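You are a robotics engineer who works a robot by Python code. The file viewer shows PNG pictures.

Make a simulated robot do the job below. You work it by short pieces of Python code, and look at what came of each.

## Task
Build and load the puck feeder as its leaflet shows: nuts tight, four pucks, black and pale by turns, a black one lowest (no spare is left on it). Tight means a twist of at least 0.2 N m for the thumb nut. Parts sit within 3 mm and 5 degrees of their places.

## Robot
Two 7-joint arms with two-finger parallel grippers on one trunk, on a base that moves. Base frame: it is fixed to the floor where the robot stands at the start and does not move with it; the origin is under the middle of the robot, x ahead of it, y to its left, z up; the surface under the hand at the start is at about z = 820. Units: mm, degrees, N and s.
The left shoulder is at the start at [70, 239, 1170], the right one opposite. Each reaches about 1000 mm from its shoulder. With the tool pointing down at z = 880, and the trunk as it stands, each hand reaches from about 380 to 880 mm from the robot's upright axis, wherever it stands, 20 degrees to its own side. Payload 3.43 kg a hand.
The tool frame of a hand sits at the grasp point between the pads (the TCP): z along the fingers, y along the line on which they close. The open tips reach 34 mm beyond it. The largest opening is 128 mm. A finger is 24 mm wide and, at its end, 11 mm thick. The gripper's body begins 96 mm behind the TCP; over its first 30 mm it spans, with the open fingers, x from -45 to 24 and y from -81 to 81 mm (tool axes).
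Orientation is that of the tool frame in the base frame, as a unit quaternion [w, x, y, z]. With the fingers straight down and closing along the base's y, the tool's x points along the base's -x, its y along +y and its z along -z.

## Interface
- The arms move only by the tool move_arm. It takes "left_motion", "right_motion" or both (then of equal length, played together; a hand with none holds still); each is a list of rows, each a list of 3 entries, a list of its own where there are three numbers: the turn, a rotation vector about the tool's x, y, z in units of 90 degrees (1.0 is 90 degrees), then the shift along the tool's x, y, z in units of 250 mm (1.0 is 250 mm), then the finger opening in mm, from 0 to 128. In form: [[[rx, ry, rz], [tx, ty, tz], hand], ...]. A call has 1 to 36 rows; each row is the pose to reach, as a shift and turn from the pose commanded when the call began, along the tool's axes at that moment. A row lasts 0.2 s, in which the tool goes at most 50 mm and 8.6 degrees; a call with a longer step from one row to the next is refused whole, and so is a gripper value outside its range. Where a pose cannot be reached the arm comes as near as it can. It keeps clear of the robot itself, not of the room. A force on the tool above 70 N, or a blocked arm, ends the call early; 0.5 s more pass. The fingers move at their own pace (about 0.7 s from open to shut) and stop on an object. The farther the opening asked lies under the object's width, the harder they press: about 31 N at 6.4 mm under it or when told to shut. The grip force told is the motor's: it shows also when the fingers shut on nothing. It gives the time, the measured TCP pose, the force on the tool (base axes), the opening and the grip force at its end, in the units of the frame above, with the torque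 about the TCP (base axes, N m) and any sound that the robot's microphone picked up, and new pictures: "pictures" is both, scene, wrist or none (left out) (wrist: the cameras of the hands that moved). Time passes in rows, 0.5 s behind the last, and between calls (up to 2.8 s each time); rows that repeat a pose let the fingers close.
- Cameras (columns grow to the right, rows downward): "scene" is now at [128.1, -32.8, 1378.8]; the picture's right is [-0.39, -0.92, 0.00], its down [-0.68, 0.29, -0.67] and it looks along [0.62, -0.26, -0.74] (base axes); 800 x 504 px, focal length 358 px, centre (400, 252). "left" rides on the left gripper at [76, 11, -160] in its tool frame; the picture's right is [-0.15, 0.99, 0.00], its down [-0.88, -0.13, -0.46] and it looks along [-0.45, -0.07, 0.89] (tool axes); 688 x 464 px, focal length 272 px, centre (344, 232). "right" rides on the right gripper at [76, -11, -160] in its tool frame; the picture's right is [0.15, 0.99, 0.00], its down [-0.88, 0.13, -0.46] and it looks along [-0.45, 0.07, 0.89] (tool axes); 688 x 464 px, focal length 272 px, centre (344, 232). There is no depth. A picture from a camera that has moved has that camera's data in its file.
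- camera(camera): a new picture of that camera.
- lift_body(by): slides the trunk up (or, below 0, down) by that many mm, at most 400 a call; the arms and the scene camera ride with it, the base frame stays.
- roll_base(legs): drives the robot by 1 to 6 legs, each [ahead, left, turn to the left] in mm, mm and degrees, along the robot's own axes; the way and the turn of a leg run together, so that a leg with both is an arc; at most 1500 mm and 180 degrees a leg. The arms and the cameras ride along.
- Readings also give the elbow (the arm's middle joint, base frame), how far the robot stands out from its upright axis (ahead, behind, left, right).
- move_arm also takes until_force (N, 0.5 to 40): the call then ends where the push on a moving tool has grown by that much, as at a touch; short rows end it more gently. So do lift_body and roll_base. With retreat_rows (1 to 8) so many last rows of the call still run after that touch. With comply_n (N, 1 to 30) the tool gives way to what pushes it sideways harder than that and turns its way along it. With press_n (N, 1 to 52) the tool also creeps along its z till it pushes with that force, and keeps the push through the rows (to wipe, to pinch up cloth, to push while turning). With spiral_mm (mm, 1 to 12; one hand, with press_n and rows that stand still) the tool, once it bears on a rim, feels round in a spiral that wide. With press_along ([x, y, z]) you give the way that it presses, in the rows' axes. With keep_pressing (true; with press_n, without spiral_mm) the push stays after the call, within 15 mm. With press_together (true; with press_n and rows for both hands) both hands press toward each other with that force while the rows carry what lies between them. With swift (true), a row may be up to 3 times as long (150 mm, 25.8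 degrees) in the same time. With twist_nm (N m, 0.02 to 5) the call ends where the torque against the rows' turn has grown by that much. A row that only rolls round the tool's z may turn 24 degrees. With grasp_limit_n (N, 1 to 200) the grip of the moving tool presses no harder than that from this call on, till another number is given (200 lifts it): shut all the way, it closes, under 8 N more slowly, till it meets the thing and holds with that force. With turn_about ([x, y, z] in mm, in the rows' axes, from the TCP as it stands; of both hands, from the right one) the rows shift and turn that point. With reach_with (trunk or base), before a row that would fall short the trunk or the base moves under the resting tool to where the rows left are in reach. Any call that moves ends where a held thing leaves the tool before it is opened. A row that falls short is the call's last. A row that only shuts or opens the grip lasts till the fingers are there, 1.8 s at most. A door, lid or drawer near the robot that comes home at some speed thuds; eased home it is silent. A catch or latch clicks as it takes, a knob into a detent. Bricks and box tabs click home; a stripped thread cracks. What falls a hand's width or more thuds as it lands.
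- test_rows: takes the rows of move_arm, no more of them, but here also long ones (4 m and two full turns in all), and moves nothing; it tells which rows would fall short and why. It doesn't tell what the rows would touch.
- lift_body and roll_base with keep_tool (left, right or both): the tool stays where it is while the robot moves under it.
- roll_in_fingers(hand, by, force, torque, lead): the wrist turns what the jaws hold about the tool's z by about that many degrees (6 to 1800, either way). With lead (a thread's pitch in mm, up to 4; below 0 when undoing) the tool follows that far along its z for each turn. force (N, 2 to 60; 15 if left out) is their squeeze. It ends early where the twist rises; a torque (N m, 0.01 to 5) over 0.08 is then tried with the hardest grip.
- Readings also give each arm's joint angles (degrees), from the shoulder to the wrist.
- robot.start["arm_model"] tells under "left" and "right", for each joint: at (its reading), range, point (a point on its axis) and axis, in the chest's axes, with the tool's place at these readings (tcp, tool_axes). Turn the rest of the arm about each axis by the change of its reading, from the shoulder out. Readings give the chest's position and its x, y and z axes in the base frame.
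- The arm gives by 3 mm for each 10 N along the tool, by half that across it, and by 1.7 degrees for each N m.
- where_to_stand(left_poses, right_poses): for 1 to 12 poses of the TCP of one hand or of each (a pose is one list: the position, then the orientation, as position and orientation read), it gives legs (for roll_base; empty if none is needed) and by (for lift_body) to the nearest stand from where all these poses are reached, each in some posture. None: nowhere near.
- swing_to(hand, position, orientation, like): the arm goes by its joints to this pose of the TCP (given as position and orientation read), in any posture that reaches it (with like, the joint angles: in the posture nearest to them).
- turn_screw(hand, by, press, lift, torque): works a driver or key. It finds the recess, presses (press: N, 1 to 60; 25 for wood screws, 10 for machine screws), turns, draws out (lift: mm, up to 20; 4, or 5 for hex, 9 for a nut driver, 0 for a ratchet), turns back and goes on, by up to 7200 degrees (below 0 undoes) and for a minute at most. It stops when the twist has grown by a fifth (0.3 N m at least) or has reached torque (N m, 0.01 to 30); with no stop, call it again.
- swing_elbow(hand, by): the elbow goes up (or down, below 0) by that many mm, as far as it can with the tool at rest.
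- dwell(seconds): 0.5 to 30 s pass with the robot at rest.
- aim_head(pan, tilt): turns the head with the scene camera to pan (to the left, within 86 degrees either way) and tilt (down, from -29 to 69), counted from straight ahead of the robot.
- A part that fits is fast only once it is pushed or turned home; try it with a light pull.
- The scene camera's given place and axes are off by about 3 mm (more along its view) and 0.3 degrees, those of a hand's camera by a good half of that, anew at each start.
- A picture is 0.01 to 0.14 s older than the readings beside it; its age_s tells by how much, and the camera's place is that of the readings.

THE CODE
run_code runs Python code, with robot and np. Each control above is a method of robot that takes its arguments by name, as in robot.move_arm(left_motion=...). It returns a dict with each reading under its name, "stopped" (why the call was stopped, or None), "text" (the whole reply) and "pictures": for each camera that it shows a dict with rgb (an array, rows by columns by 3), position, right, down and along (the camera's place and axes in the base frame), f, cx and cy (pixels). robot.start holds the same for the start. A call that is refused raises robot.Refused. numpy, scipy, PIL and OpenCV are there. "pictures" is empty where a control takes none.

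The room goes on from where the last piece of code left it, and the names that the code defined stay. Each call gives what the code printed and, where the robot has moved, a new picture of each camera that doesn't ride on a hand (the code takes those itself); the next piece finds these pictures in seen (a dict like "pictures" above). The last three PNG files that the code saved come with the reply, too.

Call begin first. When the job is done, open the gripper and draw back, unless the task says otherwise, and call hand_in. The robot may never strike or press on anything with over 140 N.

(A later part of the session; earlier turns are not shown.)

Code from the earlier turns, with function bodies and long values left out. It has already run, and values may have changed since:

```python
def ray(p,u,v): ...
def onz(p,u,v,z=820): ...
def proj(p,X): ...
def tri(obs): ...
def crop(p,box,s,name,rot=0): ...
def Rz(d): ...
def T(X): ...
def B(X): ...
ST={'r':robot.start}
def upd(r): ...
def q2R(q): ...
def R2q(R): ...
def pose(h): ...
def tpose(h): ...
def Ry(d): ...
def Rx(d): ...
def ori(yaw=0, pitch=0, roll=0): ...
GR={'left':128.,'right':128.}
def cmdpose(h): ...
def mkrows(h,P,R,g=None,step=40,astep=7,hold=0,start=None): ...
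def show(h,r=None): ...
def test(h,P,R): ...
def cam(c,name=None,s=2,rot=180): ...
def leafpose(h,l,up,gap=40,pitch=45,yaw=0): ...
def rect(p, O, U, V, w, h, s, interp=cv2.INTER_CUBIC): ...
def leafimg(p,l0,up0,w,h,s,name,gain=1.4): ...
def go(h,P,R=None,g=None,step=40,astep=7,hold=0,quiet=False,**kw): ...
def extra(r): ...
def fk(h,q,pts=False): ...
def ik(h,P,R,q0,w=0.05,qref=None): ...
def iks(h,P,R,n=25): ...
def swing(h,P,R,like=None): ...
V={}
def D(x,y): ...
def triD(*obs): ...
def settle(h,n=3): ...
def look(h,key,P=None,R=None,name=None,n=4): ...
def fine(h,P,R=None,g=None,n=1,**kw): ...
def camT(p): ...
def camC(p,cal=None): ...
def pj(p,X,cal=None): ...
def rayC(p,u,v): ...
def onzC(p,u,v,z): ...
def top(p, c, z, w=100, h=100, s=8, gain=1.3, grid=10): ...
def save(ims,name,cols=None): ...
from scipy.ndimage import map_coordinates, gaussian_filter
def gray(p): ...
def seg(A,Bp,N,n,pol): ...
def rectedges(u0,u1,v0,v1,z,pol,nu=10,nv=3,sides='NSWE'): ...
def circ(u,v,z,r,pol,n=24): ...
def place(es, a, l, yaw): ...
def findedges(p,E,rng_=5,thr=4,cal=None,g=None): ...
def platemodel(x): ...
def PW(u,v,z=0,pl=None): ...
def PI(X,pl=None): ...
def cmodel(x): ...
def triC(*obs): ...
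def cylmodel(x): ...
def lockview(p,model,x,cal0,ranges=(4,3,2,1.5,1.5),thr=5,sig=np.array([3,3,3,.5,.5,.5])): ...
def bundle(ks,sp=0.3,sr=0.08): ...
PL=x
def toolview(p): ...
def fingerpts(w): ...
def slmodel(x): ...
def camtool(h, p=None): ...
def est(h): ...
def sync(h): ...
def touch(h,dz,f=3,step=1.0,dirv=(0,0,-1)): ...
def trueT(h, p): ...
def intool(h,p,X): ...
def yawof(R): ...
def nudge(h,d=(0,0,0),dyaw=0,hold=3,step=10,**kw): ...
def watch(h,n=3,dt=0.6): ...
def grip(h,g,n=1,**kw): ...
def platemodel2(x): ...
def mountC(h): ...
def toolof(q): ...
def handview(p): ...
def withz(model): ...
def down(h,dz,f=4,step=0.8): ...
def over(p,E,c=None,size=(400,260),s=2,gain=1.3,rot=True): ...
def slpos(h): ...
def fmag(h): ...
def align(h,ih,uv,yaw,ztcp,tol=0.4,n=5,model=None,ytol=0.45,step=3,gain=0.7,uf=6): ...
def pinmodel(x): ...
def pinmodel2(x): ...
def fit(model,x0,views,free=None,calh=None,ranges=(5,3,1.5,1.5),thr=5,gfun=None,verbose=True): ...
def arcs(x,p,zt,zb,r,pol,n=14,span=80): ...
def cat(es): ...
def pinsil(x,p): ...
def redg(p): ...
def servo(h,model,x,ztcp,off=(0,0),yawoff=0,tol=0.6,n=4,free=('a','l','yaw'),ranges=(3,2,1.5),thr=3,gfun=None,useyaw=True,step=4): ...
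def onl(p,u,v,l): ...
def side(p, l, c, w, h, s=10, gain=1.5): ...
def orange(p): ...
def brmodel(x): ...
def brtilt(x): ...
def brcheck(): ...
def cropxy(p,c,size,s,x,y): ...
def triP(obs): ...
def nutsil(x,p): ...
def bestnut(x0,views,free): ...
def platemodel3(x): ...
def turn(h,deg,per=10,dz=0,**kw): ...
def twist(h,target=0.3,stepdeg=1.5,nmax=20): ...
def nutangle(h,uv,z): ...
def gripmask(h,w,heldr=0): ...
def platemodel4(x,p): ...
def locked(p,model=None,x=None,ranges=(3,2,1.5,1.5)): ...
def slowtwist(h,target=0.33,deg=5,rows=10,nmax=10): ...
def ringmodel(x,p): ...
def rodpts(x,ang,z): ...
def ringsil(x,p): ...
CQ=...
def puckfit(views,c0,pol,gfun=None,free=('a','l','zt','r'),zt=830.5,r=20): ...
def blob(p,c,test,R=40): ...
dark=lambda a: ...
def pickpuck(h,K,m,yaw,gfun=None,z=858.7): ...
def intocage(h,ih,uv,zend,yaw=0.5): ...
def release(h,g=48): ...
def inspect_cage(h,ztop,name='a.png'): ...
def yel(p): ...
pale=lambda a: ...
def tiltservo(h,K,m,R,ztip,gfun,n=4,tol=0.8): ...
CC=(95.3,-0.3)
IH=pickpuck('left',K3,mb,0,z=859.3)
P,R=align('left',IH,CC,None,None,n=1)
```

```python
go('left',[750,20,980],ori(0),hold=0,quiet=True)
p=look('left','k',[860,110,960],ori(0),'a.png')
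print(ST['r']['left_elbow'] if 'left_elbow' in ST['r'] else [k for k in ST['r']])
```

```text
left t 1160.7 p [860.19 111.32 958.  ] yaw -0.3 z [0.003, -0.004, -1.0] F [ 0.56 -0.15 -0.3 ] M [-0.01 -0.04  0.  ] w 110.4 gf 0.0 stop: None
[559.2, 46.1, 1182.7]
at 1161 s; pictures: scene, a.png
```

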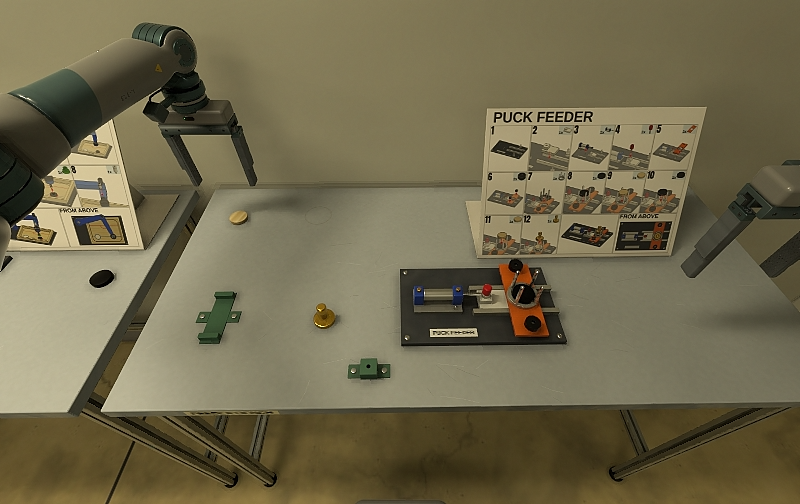

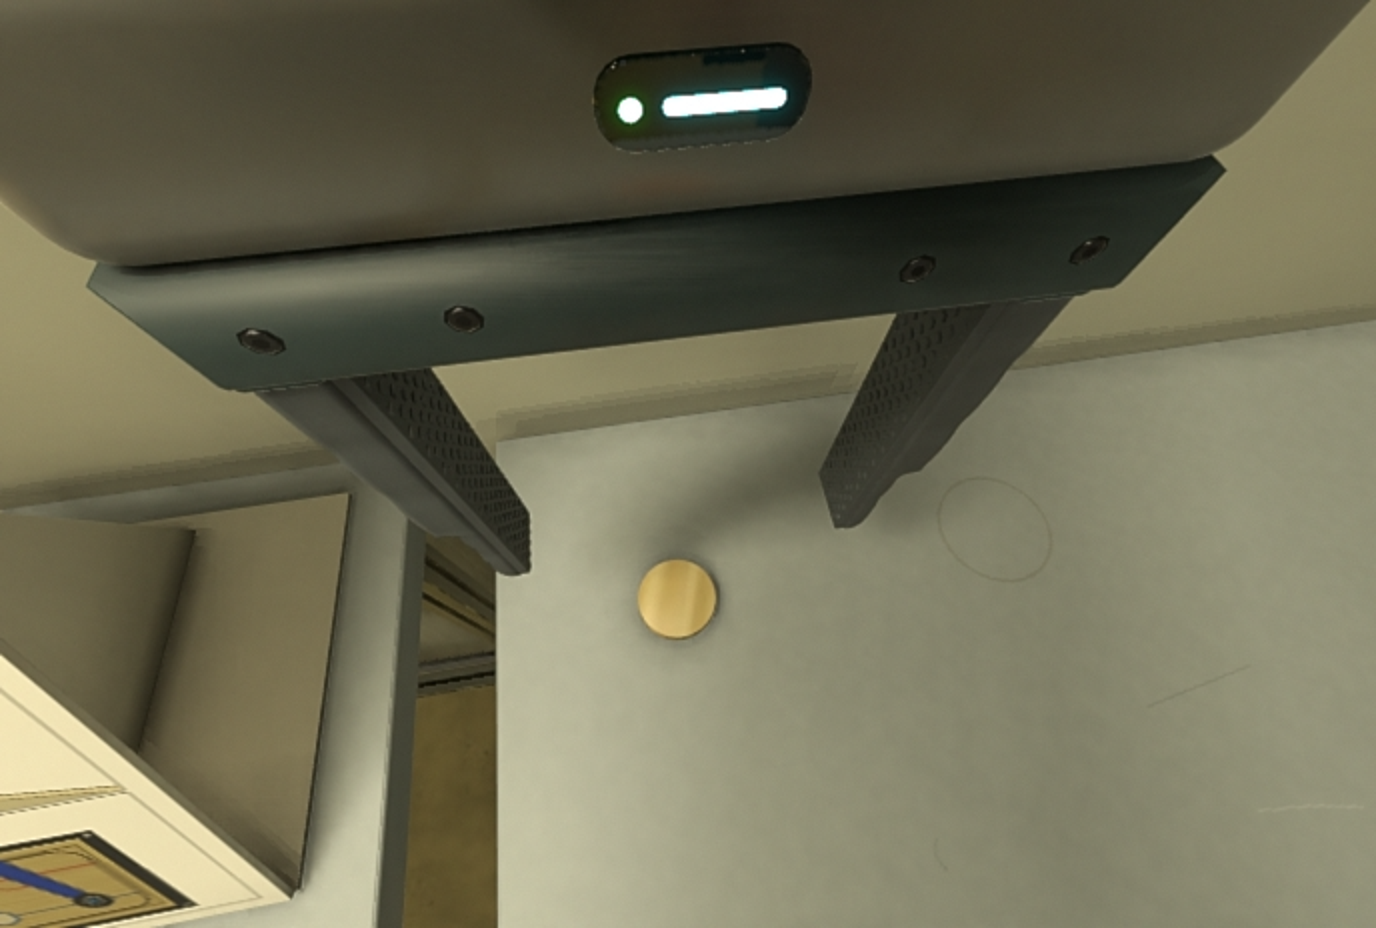

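```python
p=look('left','k',[860,114,930],ori(0))
c=blob(p,[866,118,826],pale,30); print(c)
K,mp=puckfit([p],c,1,yel,free=('a','l'),zt=830.2,r=19.9); print(K)
save([over(p,mp(K,p),size=(90,90),s=6,gain=1.3)],'b.png')
```

```text
left t 1161.9 p [858.52 117.6  929.2 ] yaw -0.3 z [0.003, -0.004, -1.0] F [-0.32  0.01  0.4 ] M [0.02 0.02 0.01] w 110.4 gf 0.2 stop: None
[854.32 116.38 826.  ]
{'a': 855.02, 'l': 116.55} n 48 med 0.198
{'a': np.float64(855.0234409903284), 'l': np.float64(116.54541957791635), 'yaw': 0, 'zt': 830.2, 'r': 19.9, '_n': 48}
at 1162 s; pictures: scene, b.png
```

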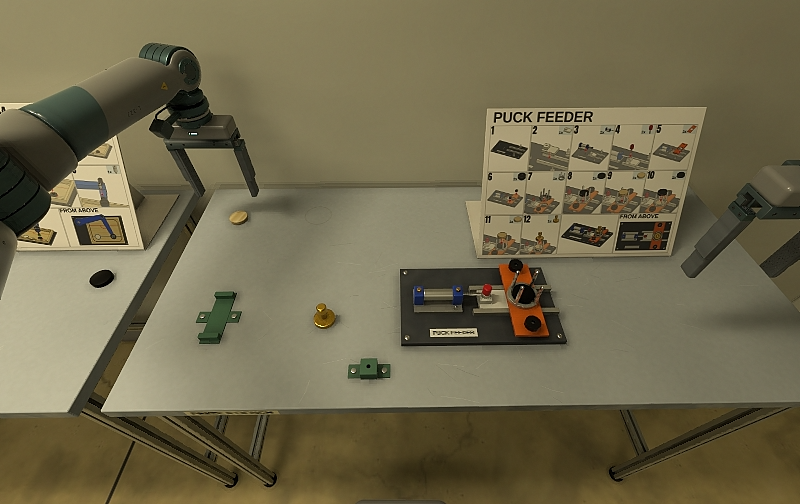

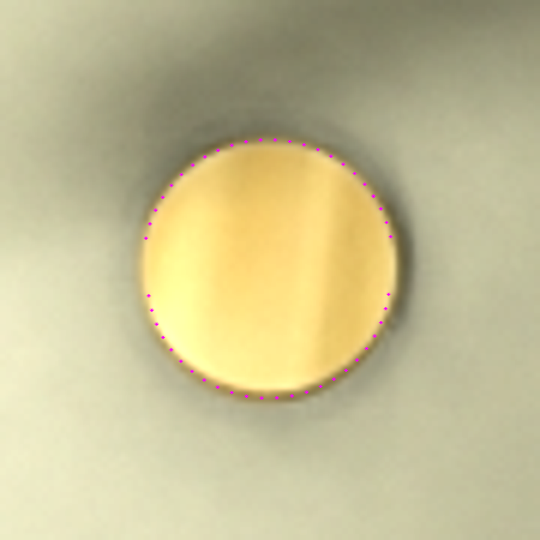

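```python
IH=pickpuck('left',K,mp,0,yel,z=859.3); print(IH)
```

```text
left t 1164.8 p [854.5 114.9 887.1] yaw 0.1 z [-0.001, -0.004, -1.0] F [ 0.19  0.05 -0.3 ] M [-0.02  0.    0.01] w 56.0 gf 0.0 stop: None
servo [854.6  116.07   0.  ] d [ -0.25   1.55 -14.2 ] dyaw 0.00 tilt [0.0, -0.004] n 48 w 56.0
servo [854.69 116.68   0.  ] d [ 0.09  0.69 -0.29] dyaw 0.00 tilt [0.0, -0.003] n 48 w 56.0
servo [854.68 116.74   0.  ] d [  0.07   0.76 -12.99] dyaw 0.00 tilt [0.0, -0.003] n 48 w 56.0
servo [854.8 115.9   0. ] d [-1.2   0.33  0.97] dyaw 0.00 tilt [0.0, -0.005] n 46 w 56.0
servo [855.3  117.61   0.  ] d [ 0.47  0.3  -0.08] dyaw 0.00 tilt [0.001, -0.004] n 47 w 56.0
left t 1170.4 p [854.45 115.82 860.3 ] yaw 0.1 z [-0.008, -0.003, -1.0] F [-0.58 -0.16 -0.1 ] M [-0.01 -0.   -0.03] w 39.9 gf 17.6 stop: None
[854.88 116.32 859.59]
left t 1172.9 p [854.96 117.32 942.1 ] yaw 0.1 z [-0.008, -0.003, -1.0] F [-0.33 -0.3  -0.6 ] M [ 0.05 -0.03  0.04] w 39.9 gf 17.8 stop: None
{'a': -0.07, 'l': 0.36} n 45 med 0.228
{'a': np.float64(-0.07225187137303622), 'l': np.float64(0.3604065588333963), 'yaw': 0, 'zt': 830.2, 'r': 19.9, '_n': 45, 'dz': np.float64(-859.5853765766728), 'below': 37, 'hang': np.float64(39.58537657667284)}
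at 1173 s; pictures: scene, a.png
```

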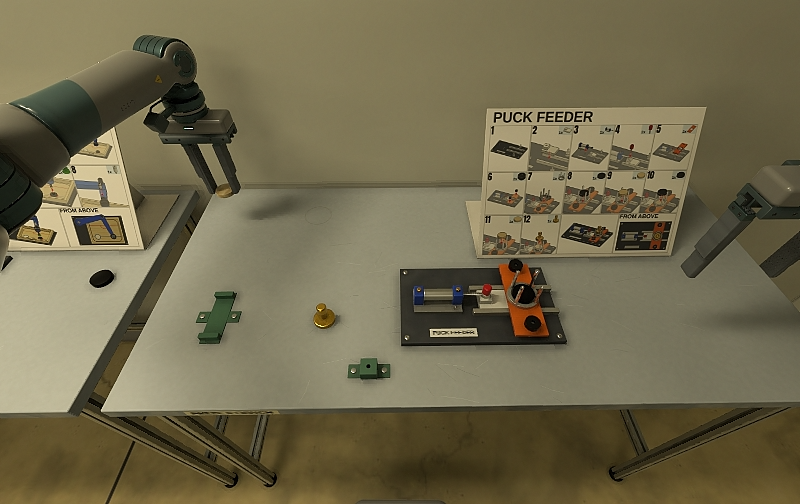

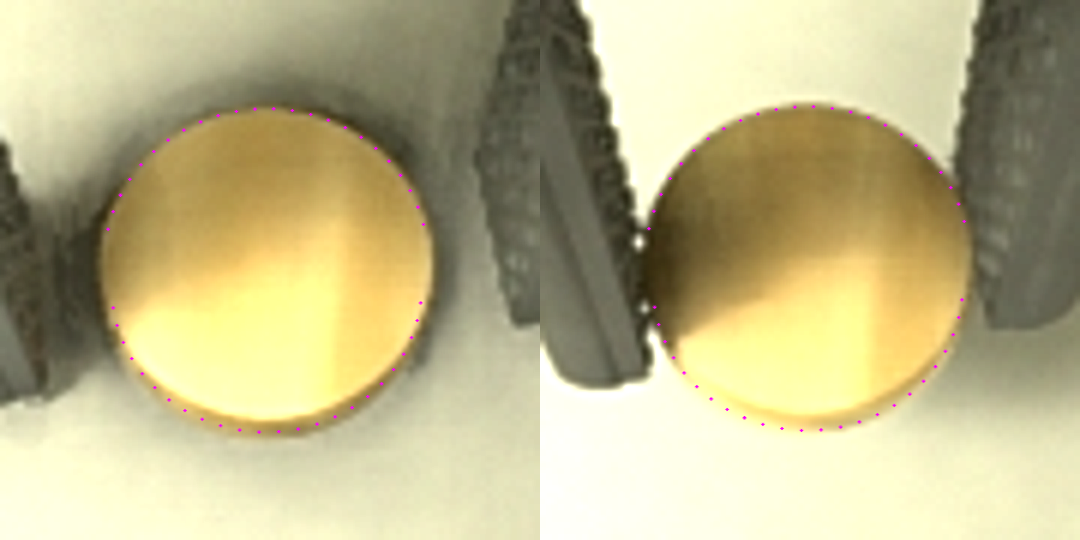

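```python
IH['l']=0.45
go('left',[820,80,978],ori(0),hold=0,quiet=True,step=25)
go('left',[680,-120,978],ori(0),hold=0,quiet=True,step=30)
go('left',[620,-330,978],ori(0),hold=0,quiet=True,step=30)
P=intocage('left',IH,CC,901.5); print(P)
p=cam('left','a.png')
```

```text
left t 1180.4 p [ 608.67 -501.21  968.  ] yaw 0.6 z [-0.001, -0.006, -1.0] F [ 0.58  0.16 -0.4 ] M [0.01 0.03 0.01] w 39.9 gf 17.7 stop: None
align part uv [95.96  0.78] z 968.75 dyaw -0.03 tilt [0.001, -0.005] n 126/137 shift 1.5 F 0.7 w 39.9
align part uv [97.52 -0.2 ] z 950.91 dyaw -0.00 tilt [0.001, -0.004] n 124/145 shift 1.4 F 0.6 w 39.9
align part uv [96.47 -1.31] z 950.79 dyaw -0.01 tilt [0.0, -0.004] n 125/147 shift 1.9 F 0.4 w 39.9
align part uv [95.37 -1.15] z 950.68 dyaw -0.02 tilt [0.001, -0.004] n 123/146 shift 1.3 F 0.8 w 39.9
align part uv [95.39 -0.14] z 949.64 dyaw -0.01 tilt [0.001, -0.005] n 125/145 shift 1.2 F 0.8 w 39.9
align part uv [95.4  -0.14] z 949.66 dyaw -0.00 tilt [0.001, -0.005] n 125/145 shift 1.2 F 0.8 w 39.9
   >> stopped in row 6 (left hand): the force on the tool changed by as much as was asked; the commanded pose now lies on the row's line, as far along as the tool got
left t 1186.6 p [ 608.48 -498.35  943.1 ] yaw 0.7 z [-0.005, -0.005, -1.0] F [-0.04 -0.22  0.6 ] M [-0.05 -0.05  0.  ] w 39.9 gf 17.0 stop: stopped in row 6 (left hand): the force on the tool changed by as much as was asked; the commanded pose now lies on the row's line, as far along as the tool got
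stopped
None
at 1187 s; pictures: scene, a.png
```

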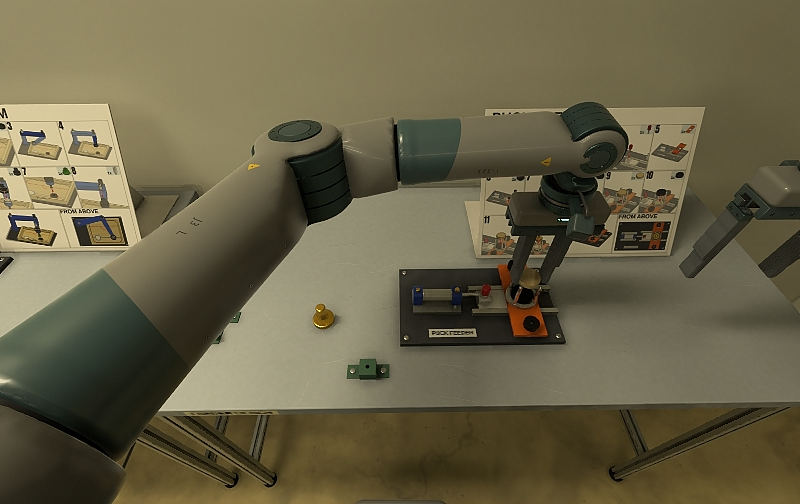

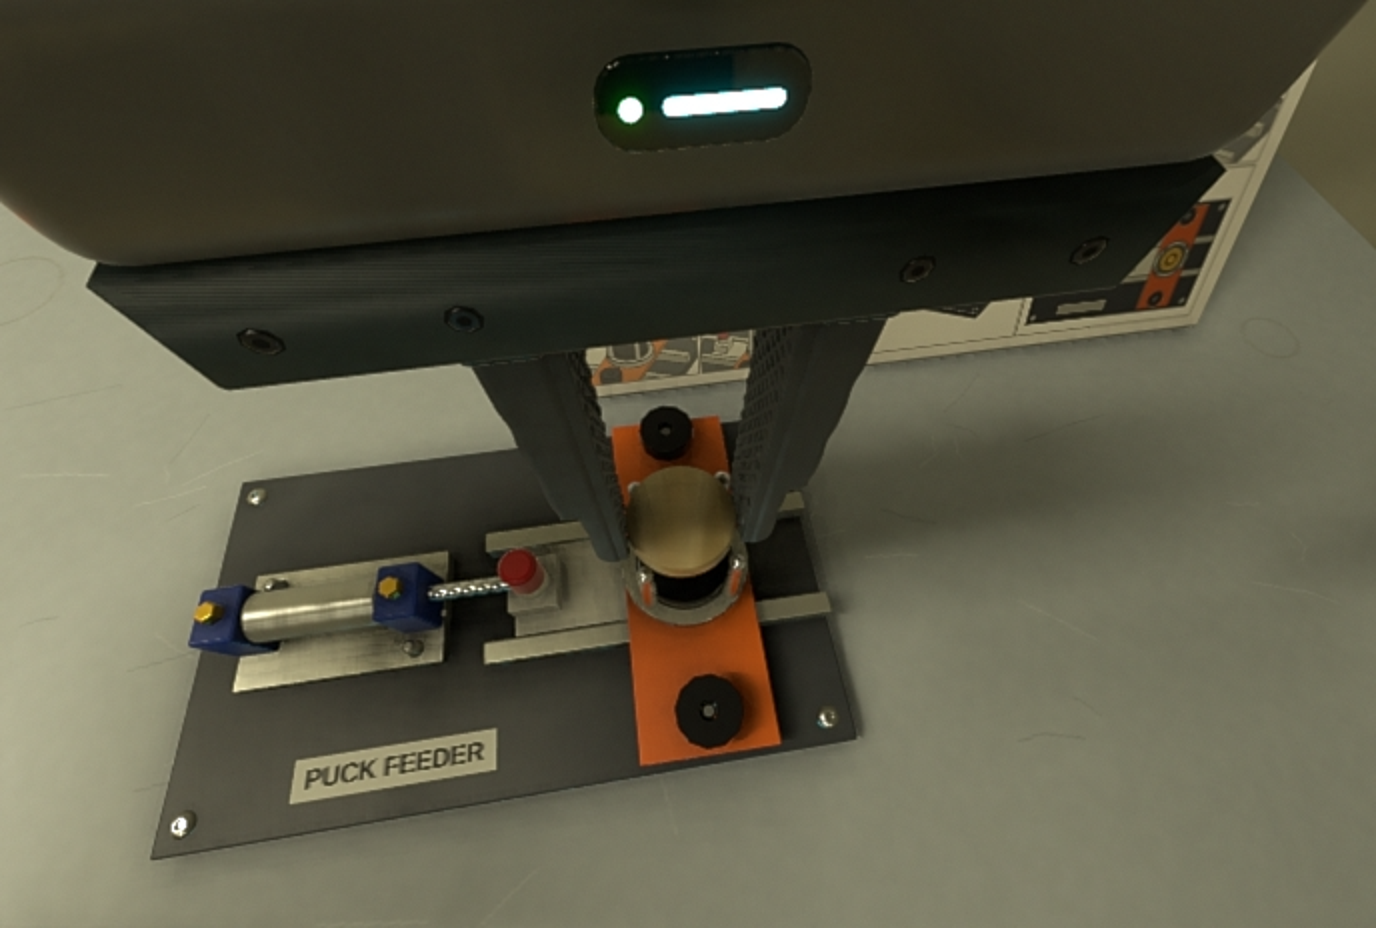

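```python
IH['yaw']=0
P,R=align('left',IH,CC,0,None,n=1)
p=V['t']; hv=handview(p)
ih2=fit(mp,dict(IH),[hv],free=['a','l'],ranges=(3,2,1.5),gfun=yel)
print(CQ)
save([over(hv,mp(IH,hv),size=(100,100),s=9,gain=2.2)],'a.png')
```

```text
align part uv [93.82 -0.72] z 942.56 dyaw -0.01 tilt [0.0, -0.004] n 123/146 shift 0.8 F 0.6 w 39.9
{'a': -0.98, 'l': 0.19} n 26 med 0.151
{'a': np.float64(608.6378232318888), 'l': np.float64(-499.6850072111937), 'zt': np.float64(856.1670051893476), 'zb': 849.3, 'Ro': 29, 'Ri': 21.4, '_n': 237, 'yaw': 20.45}
at 1187 s; pictures: a.png
```

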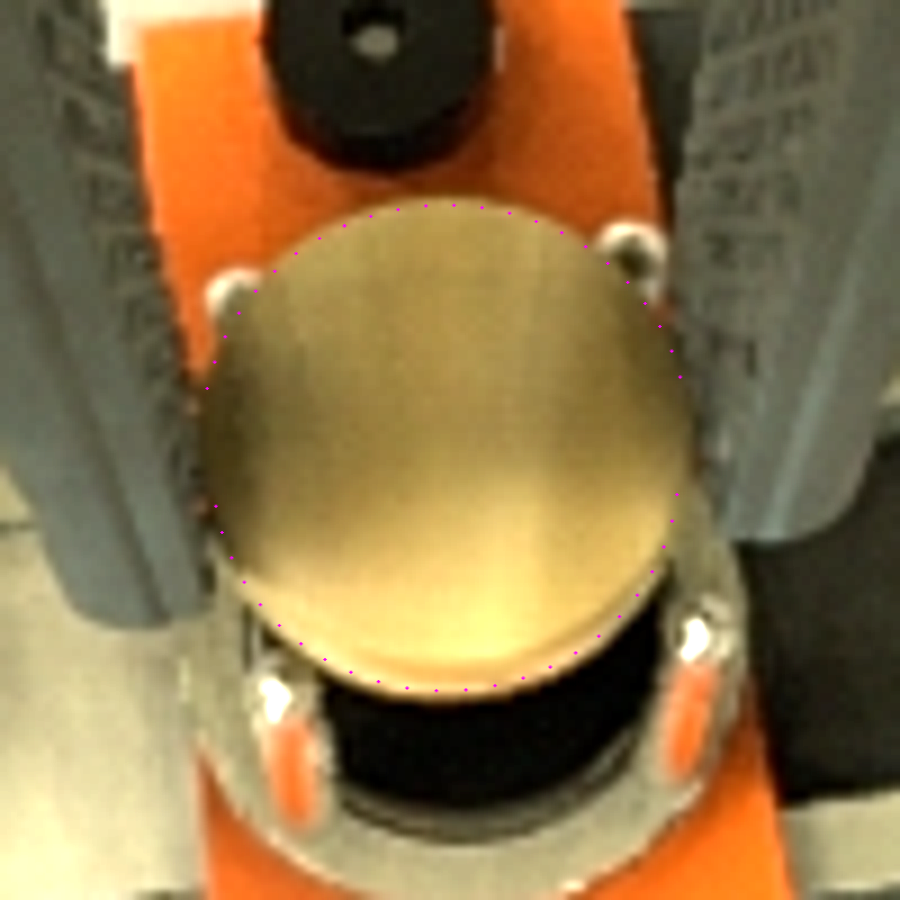

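```python
P,R=align('left',IH,CC,0,946,tol=0.5,n=5,ytol=0.8,step=1.5,uf=3)
P,R=align('left',IH,CC,0,942,tol=0.6,n=3,ytol=0.8,step=1,uf=3)
p=V['t']; hv=handview(p)
save([over(hv,mp(IH,hv),size=(100,100),s=9,gain=2.2)],'a.png')
```

```text
align part uv [93.82 -0.72] z 942.56 dyaw -0.01 tilt [0.0, -0.004] n 123/146 shift 0.8 F 0.6 w 39.9
align part uv [95.06  0.55] z 946.61 dyaw 0.00 tilt [0.001, -0.004] n 123/146 shift 0.8 F 0.9 w 39.9
align part uv [95.05 -0.17] z 946.52 dyaw -0.02 tilt [0.0, -0.004] n 125/144 shift 0.7 F 1.1 w 39.9
align part uv [95.05 -0.17] z 946.50 dyaw -0.02 tilt [0.0, -0.004] n 125/144 shift 0.6 F 1.1 w 39.9
align part uv [96.09 -0.46] z 941.71 dyaw 0.01 tilt [0.0, -0.005] n 124/143 shift 1.5 F 0.6 w 39.9
align part uv [94.99 -0.21] z 941.41 dyaw -0.02 tilt [0.001, -0.005] n 125/145 shift 2.1 F 0.5 w 39.9
at 1191 s; pictures: scene, a.png
```

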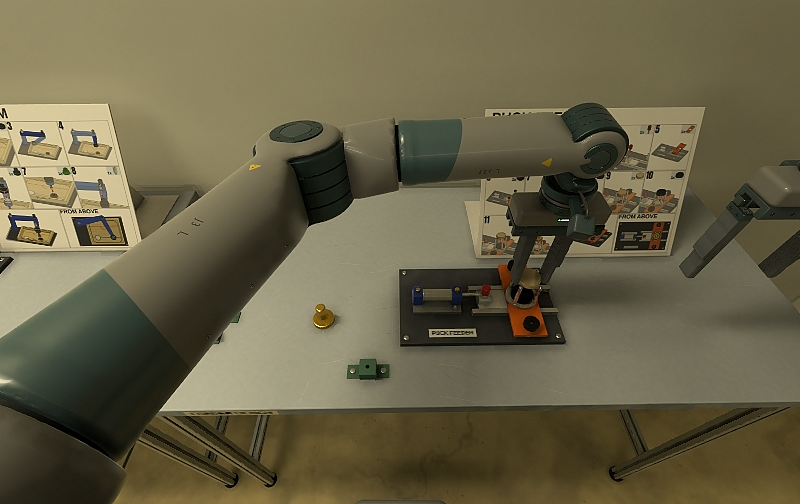

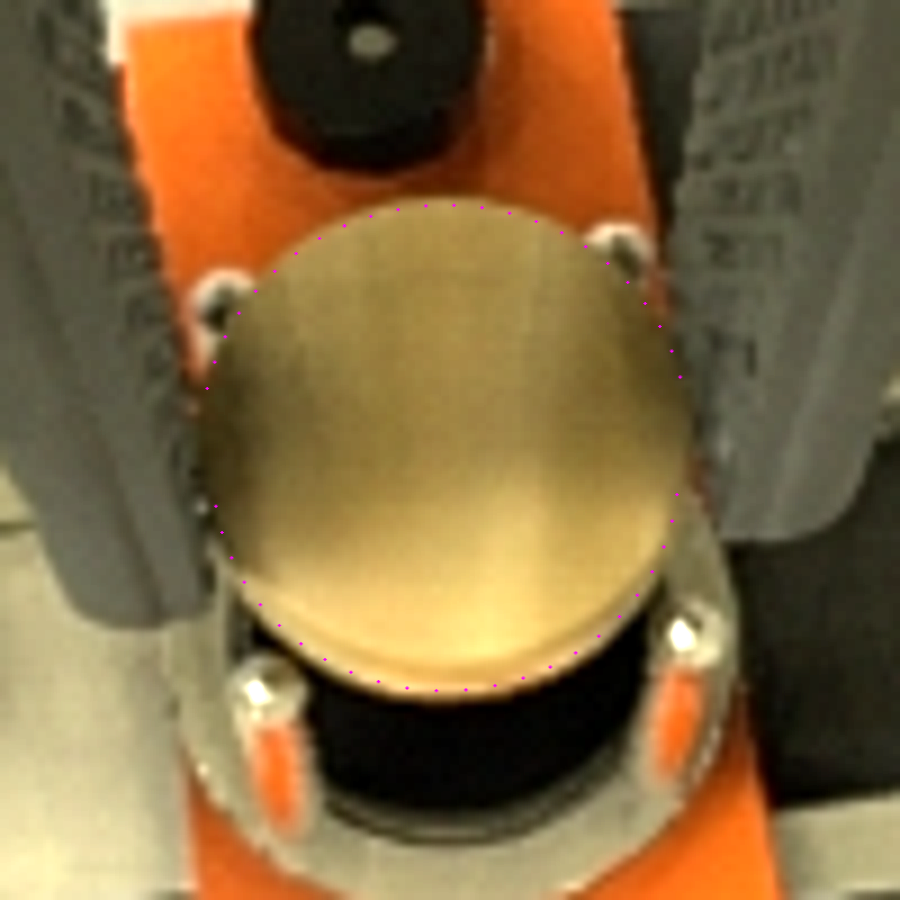

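```python
ok=True
for z in (936,928,918,908):
    P,R=align('left',IH,CC,0,z,tol=0.7,n=3,ytol=0.8,step=1.5,uf=3)
    if ST['r']['stopped']: ok=False; break
if ok:
    r=down('left',10,2.5,0.6)
    P,R=align('left',IH,CC,0,None,n=1)
p=cam('left'); p['hand']='left'; hv=handview(p)
save([over(hv,mp(IH,hv),size=(100,100),s=9,gain=2.2)],'a.png')
```

```text
align part uv [94.98 -0.21] z 941.37 dyaw -0.02 tilt [0.001, -0.005] n 128/145 shift 2.1 F 0.5 w 39.9
align part uv [94.16 -0.96] z 937.24 dyaw -0.01 tilt [0.001, -0.005] n 125/144 shift 0.7 F 0.9 w 39.9
align part uv [95.28 -0.93] z 935.95 dyaw -0.01 tilt [0.001, -0.005] n 124/145 shift 0.9 F 0.4 w 39.9
align part uv [95.28 -0.93] z 935.95 dyaw -0.01 tilt [0.001, -0.005] n 125/145 shift 0.9 F 0.4 w 39.9
align part uv [95.52  0.71] z 926.15 dyaw 0.00 tilt [0.0, -0.003] n 123/143 shift 0.6 F 0.5 w 39.9
align part uv [95.4  -0.67] z 928.62 dyaw -0.01 tilt [0.0, -0.006] n 122/144 shift 1.0 F 1.0 w 39.9
align part uv [95.4  -0.68] z 928.61 dyaw -0.01 tilt [0.0, -0.006] n 122/144 shift 1.0 F 1.0 w 39.9
align part uv [95.68  0.2 ] z 917.33 dyaw -0.01 tilt [0.001, -0.005] n 125/145 shift 0.6 F 1.1 w 39.9
align part uv [95.69  0.2 ] z 917.34 dyaw -0.01 tilt [0.001, -0.005] n 125/145 shift 0.7 F 1.1 w 39.9
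align part uv [94.81 -1.37] z 909.14 dyaw -0.01 tilt [0.001, -0.005] n 124/146 shift 0.8 F 0.6 w 39.9
align part uv [94.7  -0.13] z 907.77 dyaw -0.02 tilt [0.0, -0.004] n 122/146 shift 1.2 F 1.3 w 39.9
left t 1204.1 p [ 608.07 -499.82  902.4 ] yaw 0.6 z [-0.003, -0.005, -1.0] F [-0.56 -0.58  2.2 ] M [0.01 0.02 0.03] w 39.9 gf 17.6 stop: stopped in row 14 (left hand): the force on the tool changed by as much as was asked; the commanded pose now lies on the row's line, as far along as the tool got
align part uv [96.07 -0.  ] z 902.03 dyaw -0.01 tilt [-0.0, -0.004] n 122/145 shift 0.5 F 2.3 w 39.9
at 1204 s; pictures: scene, a.png
```

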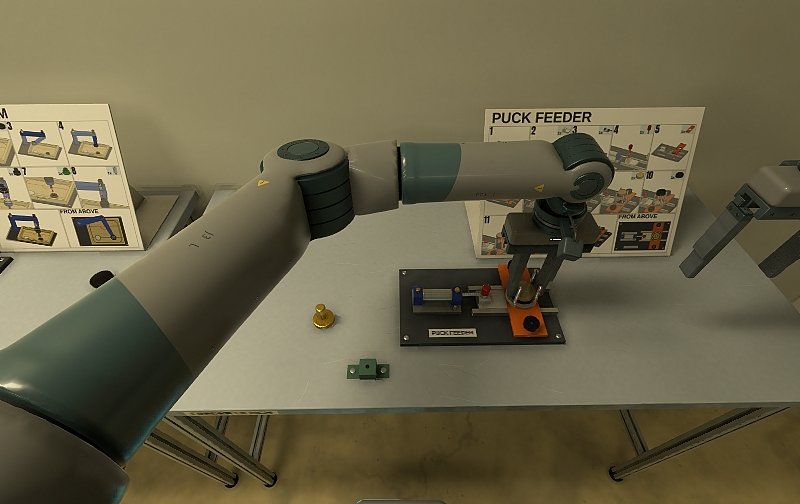

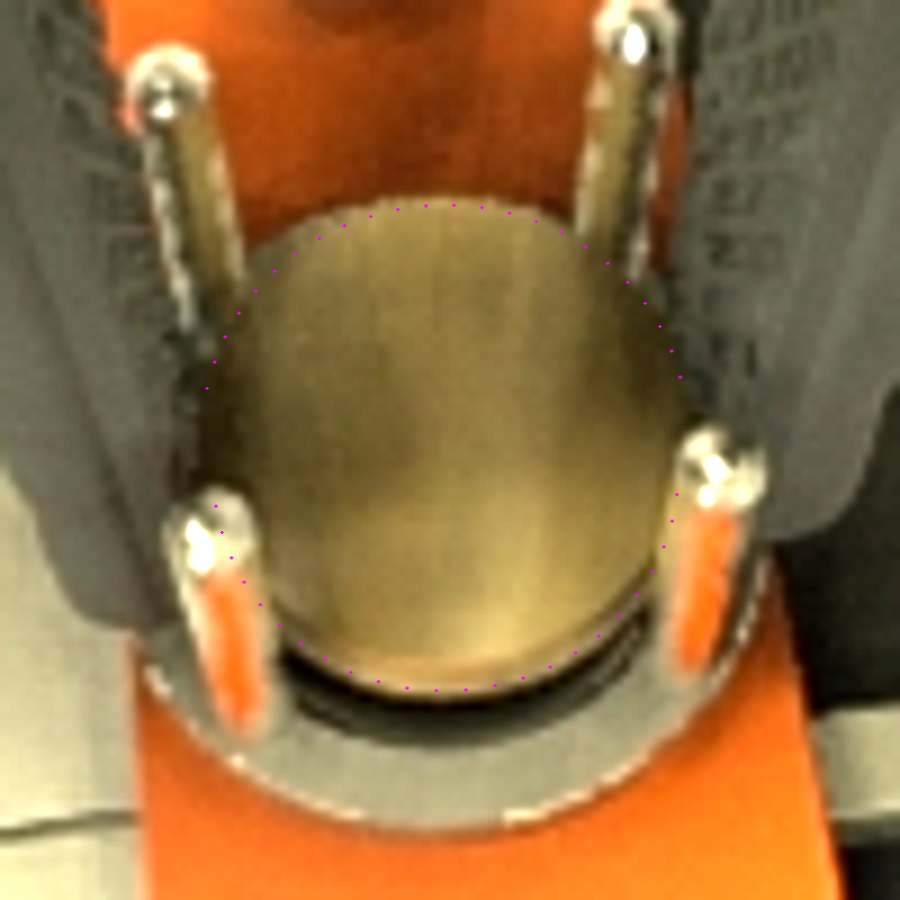

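```python
release('left')
grip('left',90,3)
p=look('left','s1',[608,-500,966],ori(0,22),'a.png')
```

```text
left t 1205.0 p [ 608.07 -499.82  902.3 ] yaw 0.5 z [-0.003, -0.007, -1.0] F [-0.6  -0.07 -0.2 ] M [-0.    0.01  0.01] w 48.1 gf 0.0 stop: None
left t 1208.8 p [ 609.82 -499.43  960.9 ] yaw 0.5 z [-0.003, -0.005, -1.0] F [ 0.   0.  -0.6] M [ 0.05 -0.02  0.02] w 48.1 gf 0.1 stop: None
left t 1209.8 p [ 608.71 -499.53  959.9 ] yaw 0.6 z [-0.003, -0.005, -1.0] F [-0.73 -0.73 -0.6 ] M [-0.02  0.   -0.01] w 89.8 gf 0.1 stop: None
left t 1211.5 p [ 607.28 -500.35  965.7 ] yaw 0.1 z [0.371, -0.004, -0.929] F [-0.74  0.41  0.2 ] M [0.01 0.   0.  ] w 89.8 gf 0.1 stop: None
at 1212 s; pictures: scene, a.png
```

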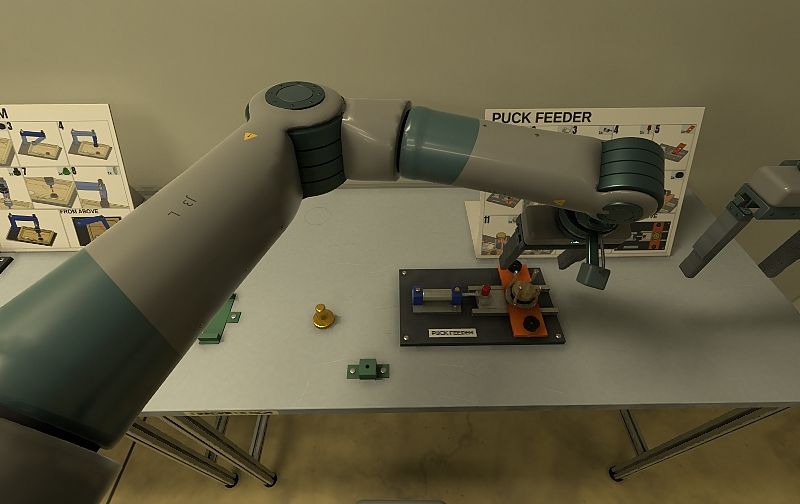

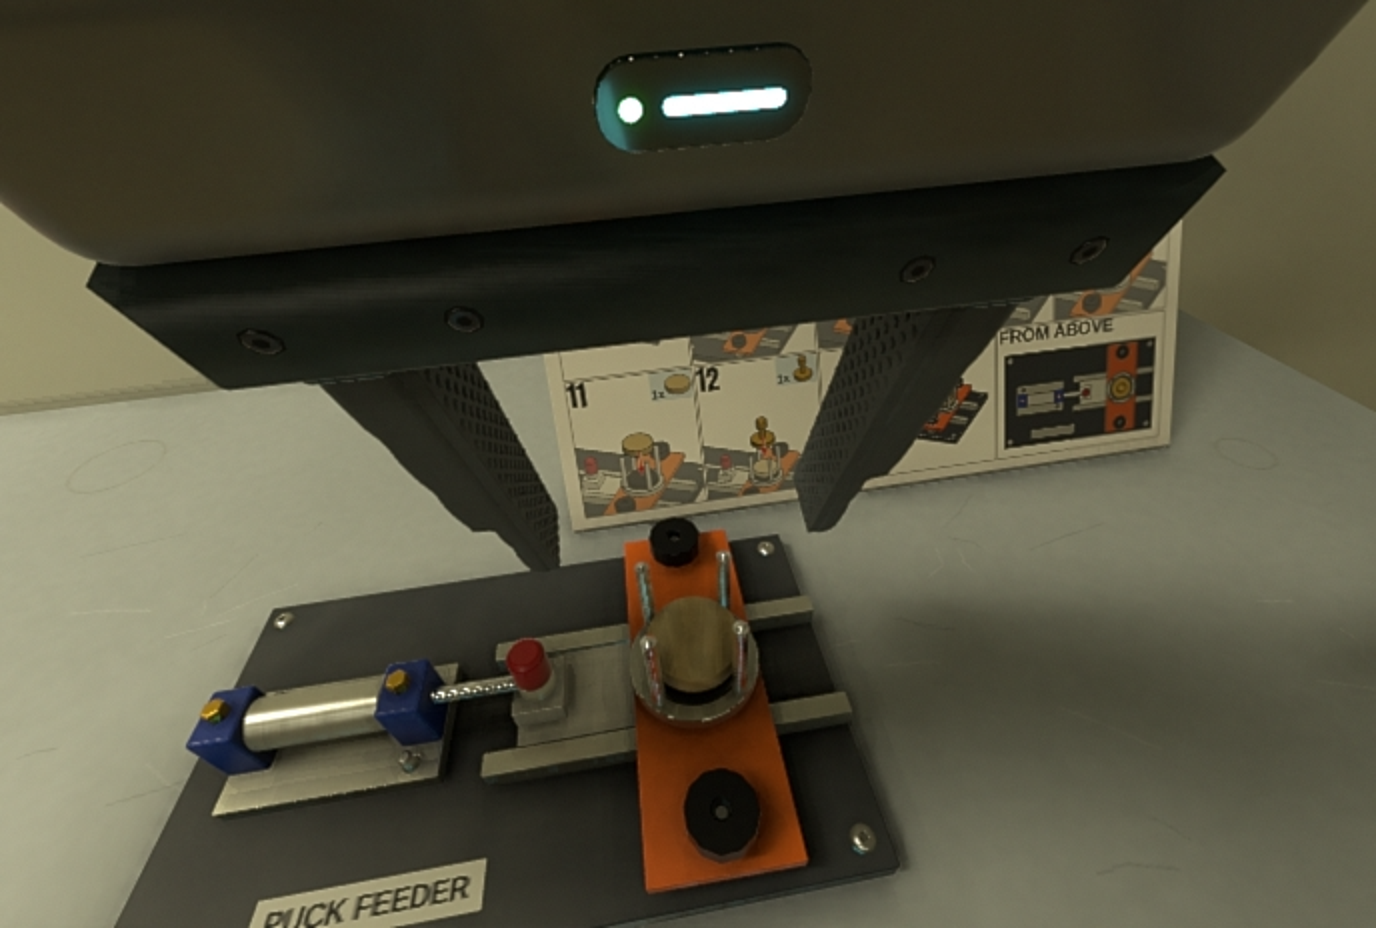

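```python
go('left',[600,-400,985],ori(0,22),hold=0,quiet=True)
go('left',[580,-200,970],ori(0,30),hold=0,quiet=True)
p=look('left','w3',[560,-128,925],ori(0,40),'a.png')
p=look('left','w4',[580,-128,935],ori(0,0),'b.png')
```

```text
>> left hand out of reach, approached as far as the arm can: row 2 (row 2: joint 4 at its end (1 is at the shoulder); short by 19.0 mm and 2.0 degrees)
left t 1216.2 p [ 572.08 -164.03  949.7 ] yaw -0.1 z [0.56, -0.004, -0.828] F [ 0.37  0.52 -0.3 ] M [0.01 0.   0.04] w 89.8 gf 0.2 stop: None
left t 1218.1 p [ 579.88 -129.92  933.6 ] yaw -0.2 z [0.001, 0.004, -1.0] F [ 0.91  0.46 -0.4 ] M [-0.02  0.01  0.  ] w 89.8 gf 0.1 stop: None
at 1218 s; pictures: scene, a.png, b.png
```

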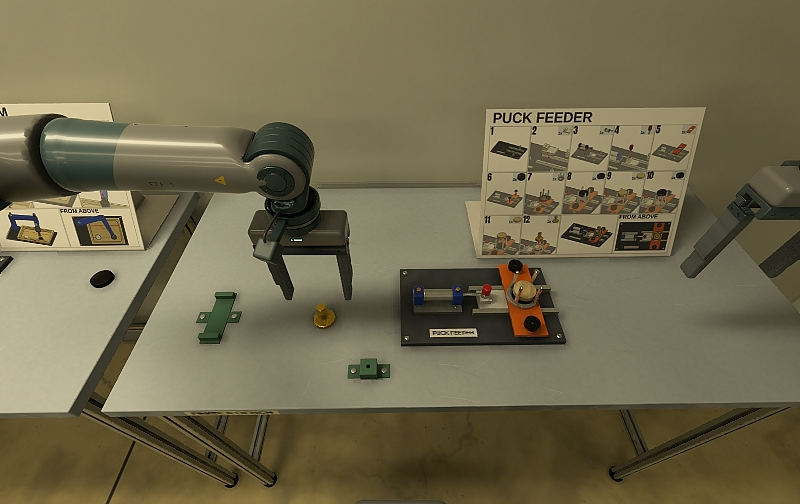

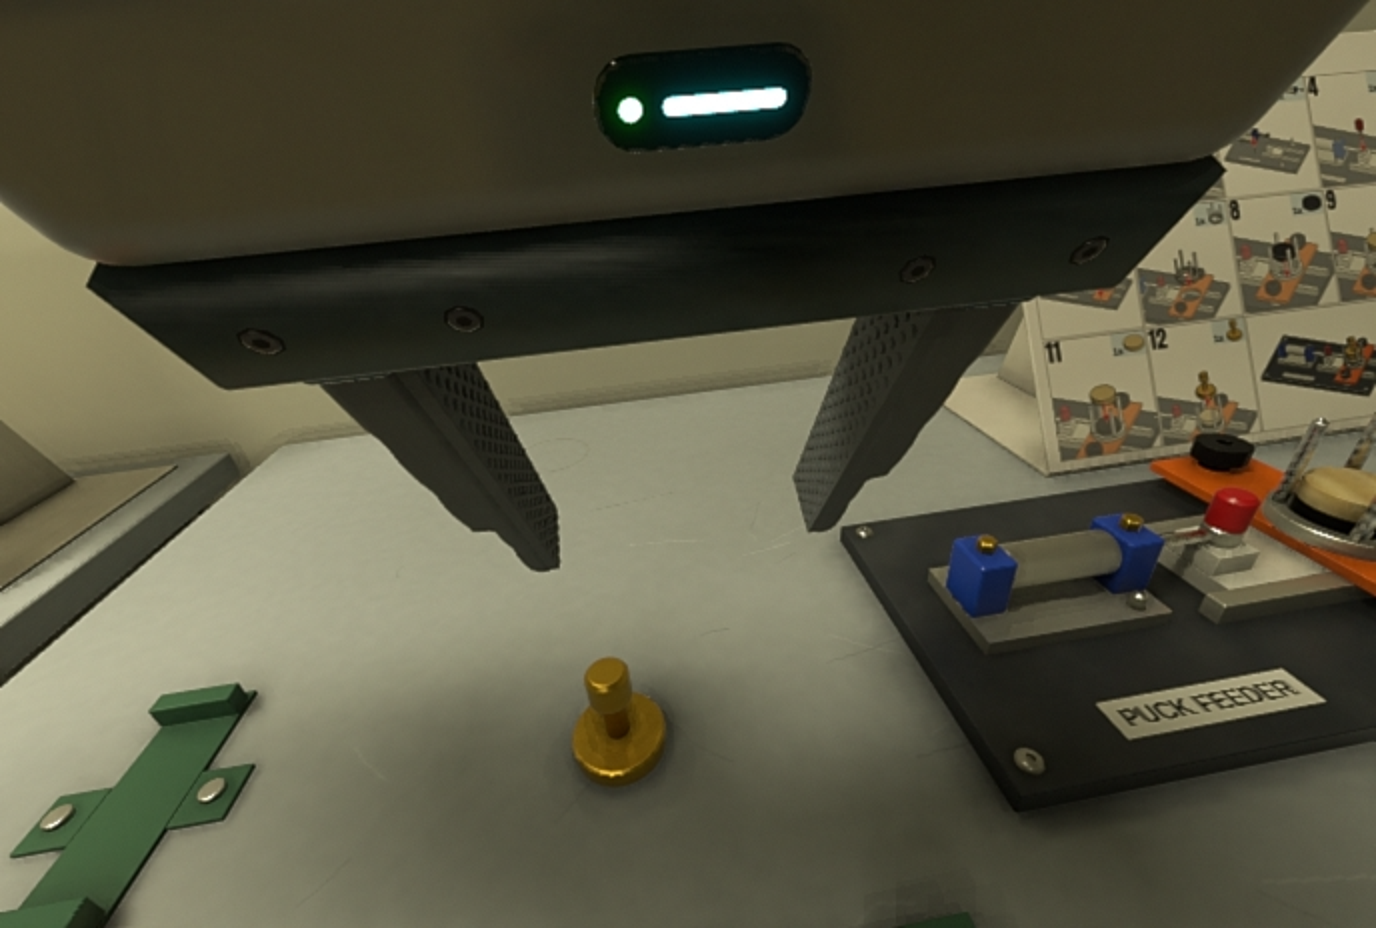

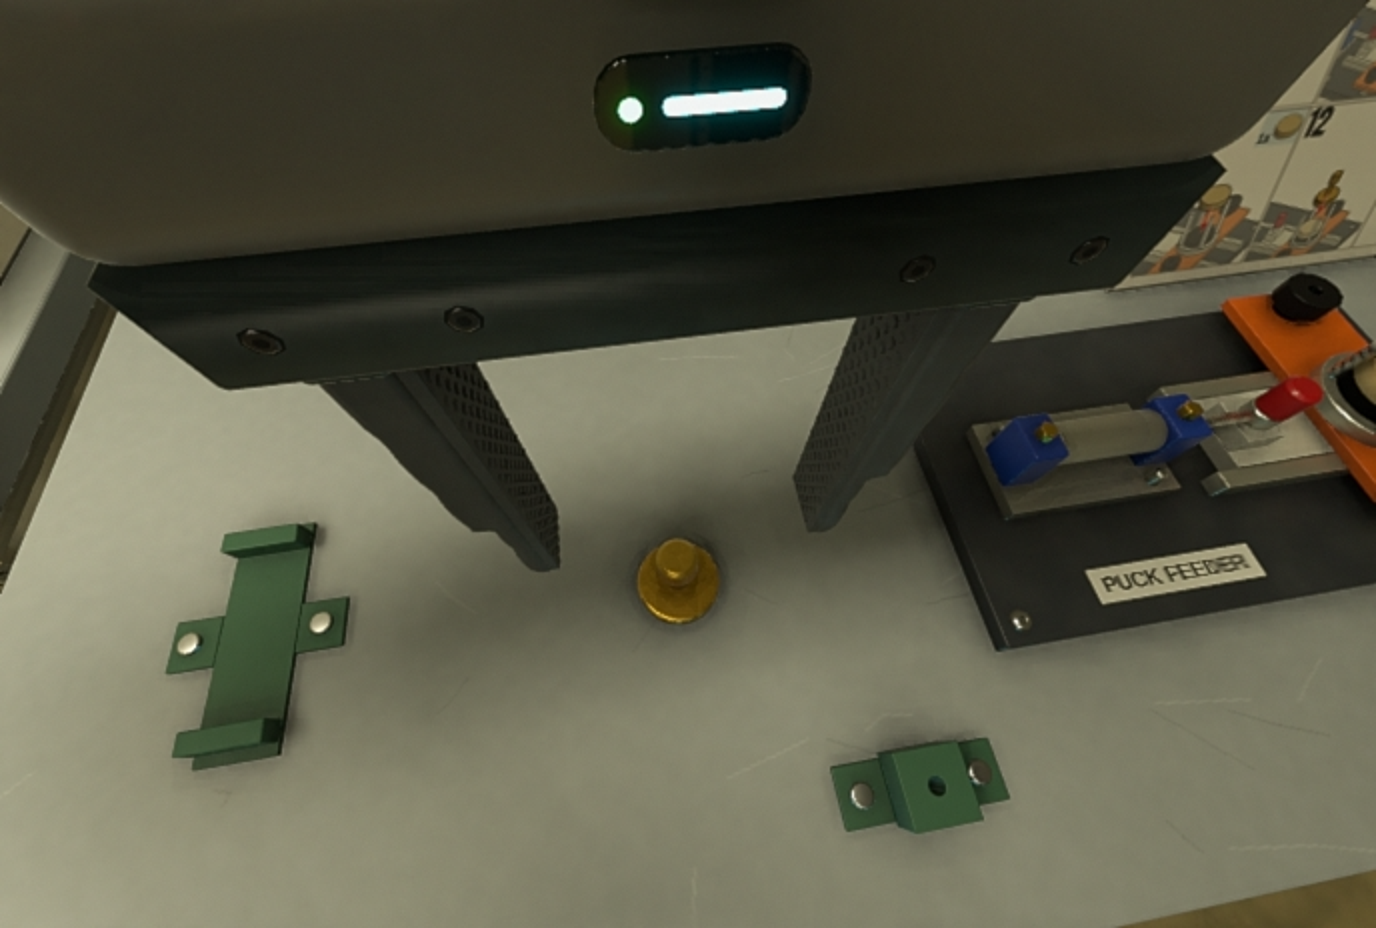

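```python
print(triC(('w3',606,671),('w4',677,556),('w2',803,644),('w1',682,562)))
def sat(p):
    a=p['rgb'].astype(float); return gaussian_filter((a[...,0]-a[...,2])/(a.sum(-1)+20)*400,0.5)
def mw(x,p):
    A=arcs(x,p,x['zt']-0.4,820.4,x['r'],1,24,85)
    # far arc: leave out the middle that the knob hides
    k=np.r_[0:7,17:24]
    A[0]=tuple(q[k] for q in A[0])
    return cat(A)
def mk(x,p):
    return cat(arcs(x,p,x['zk']-0.5,x['zk']-20,x['rk'],1,14,70)[:1])
W=dict(a=577,l=-129,yaw=0,zt=829,r=19.9,zk=868,rk=8)
vs=[V[k] for k in ('w1','w2','w3','w4')]
W=fit(mw,W,vs,free=['a','l','zt','r'],ranges=(6,4,2,1.5),gfun=sat)
save([over(p,mw(W,p),c=[W['a'],W['l'],840],size=(80,80),s=6,gain=1.8) for p in vs[2:]],'a.png')
save([over(p,mw(W,p),c=[W['a'],W['l'],840],size=(80,80),s=6,gain=1.8) for p in vs[:2]],'b.png')
```

```text
(array([ 577.02, -126.43,  864.89]), 2.46)
{'a': 577.04, 'l': -126.09, 'zt': 826.04, 'r': 19.71} n 120 med 0.395
at 1218 s; pictures: a.png, b.png
```

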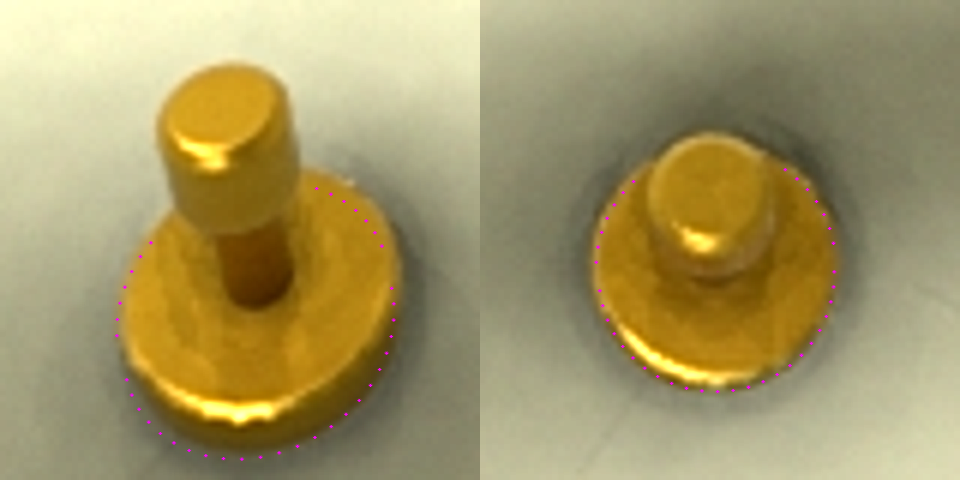

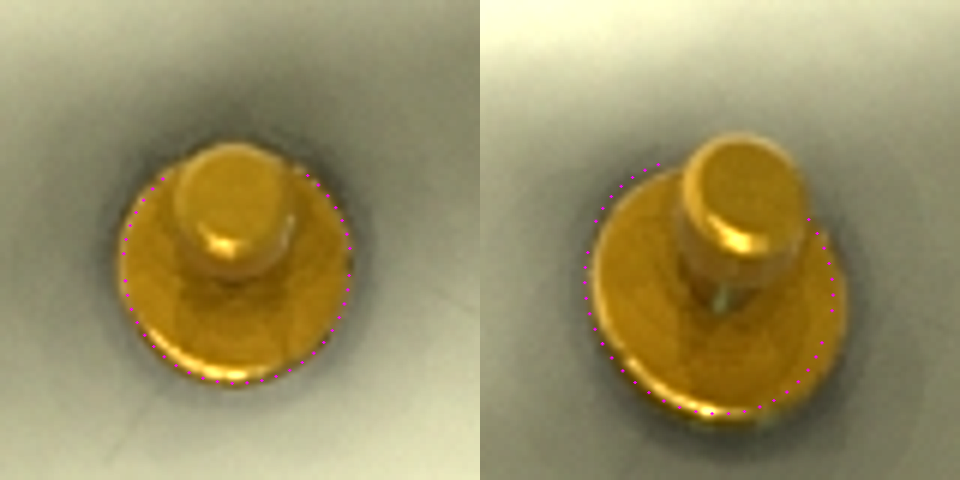

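```python
W3=fit(mw,dict(W,zt=828),[V['w3']],free=['a','l','zt','r'],ranges=(4,2,1.5),gfun=sat)
W4=fit(mw,dict(W,zt=828),[V['w4']],free=['a','l','r'],ranges=(4,2,1.5),gfun=sat)
W=dict(W4,zt=828,r=20)
h='left'
go(h,[W['a'],W['l'],925],ori(0),g=44,hold=3,quiet=True); sync(h); grip(h,44,2)
W=servo(h,mw,W,908,free=('a','l'),tol=1.0,n=3,ranges=(5,3,2,1.5),useyaw=False,gfun=sat)
W=servo(h,mw,W,881,free=('a','l'),tol=0.5,n=6,useyaw=False,gfun=sat)
pa=V['t']; Pa=est(h)[0]; print(Pa)
save([over(pa,mw(W,pa),c=[W['a'],W['l'],840],size=(110,110),s=8,gain=1.8)],'a.png')
```

```text
{'a': 577.52, 'l': -127.31, 'zt': 829.04, 'r': 19.26} n 36 med 0.07
{'a': 576.74, 'l': -126.04, 'r': 19.37} n 37 med 0.196
left t 1220.2 p [ 576.93 -126.08  923.7 ] yaw -0.2 z [-0.001, 0.006, -1.0] F [0.29 0.08 0.6 ] M [-0.01 -0.    0.03] w 44.4 gf 0.1 stop: None
servo [ 578.01 -126.76    0.  ] d [  0.64   0.86 -14.45] dyaw 0.00 tilt [0.002, 0.005] n 37 w 44.4
servo [ 577.33 -126.46    0.  ] d [-1.09  1.71 -1.09] dyaw 0.00 tilt [0.002, 0.005] n 38 w 44.4
servo [ 577.57 -126.47    0.  ] d [0.25 0.19 0.86] dyaw 0.00 tilt [0.001, 0.006] n 36 w 44.4
servo [ 577.53 -126.5     0.  ] d [  0.21   0.15 -26.14] dyaw 0.00 tilt [0.001, 0.006] n 36 w 44.4
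servo [ 578.16 -126.88    0.  ] d [ 0.6  -0.12  0.62] dyaw 0.00 tilt [0.001, 0.005] n 36 w 44.4
servo [ 578.08 -126.9     0.  ] d [ 0.47 -0.15  0.4 ] dyaw 0.00 tilt [0.002, 0.005] n 36 w 44.4
[ 577.53 -126.88  880.84]
at 1225 s; pictures: scene, a.png
```

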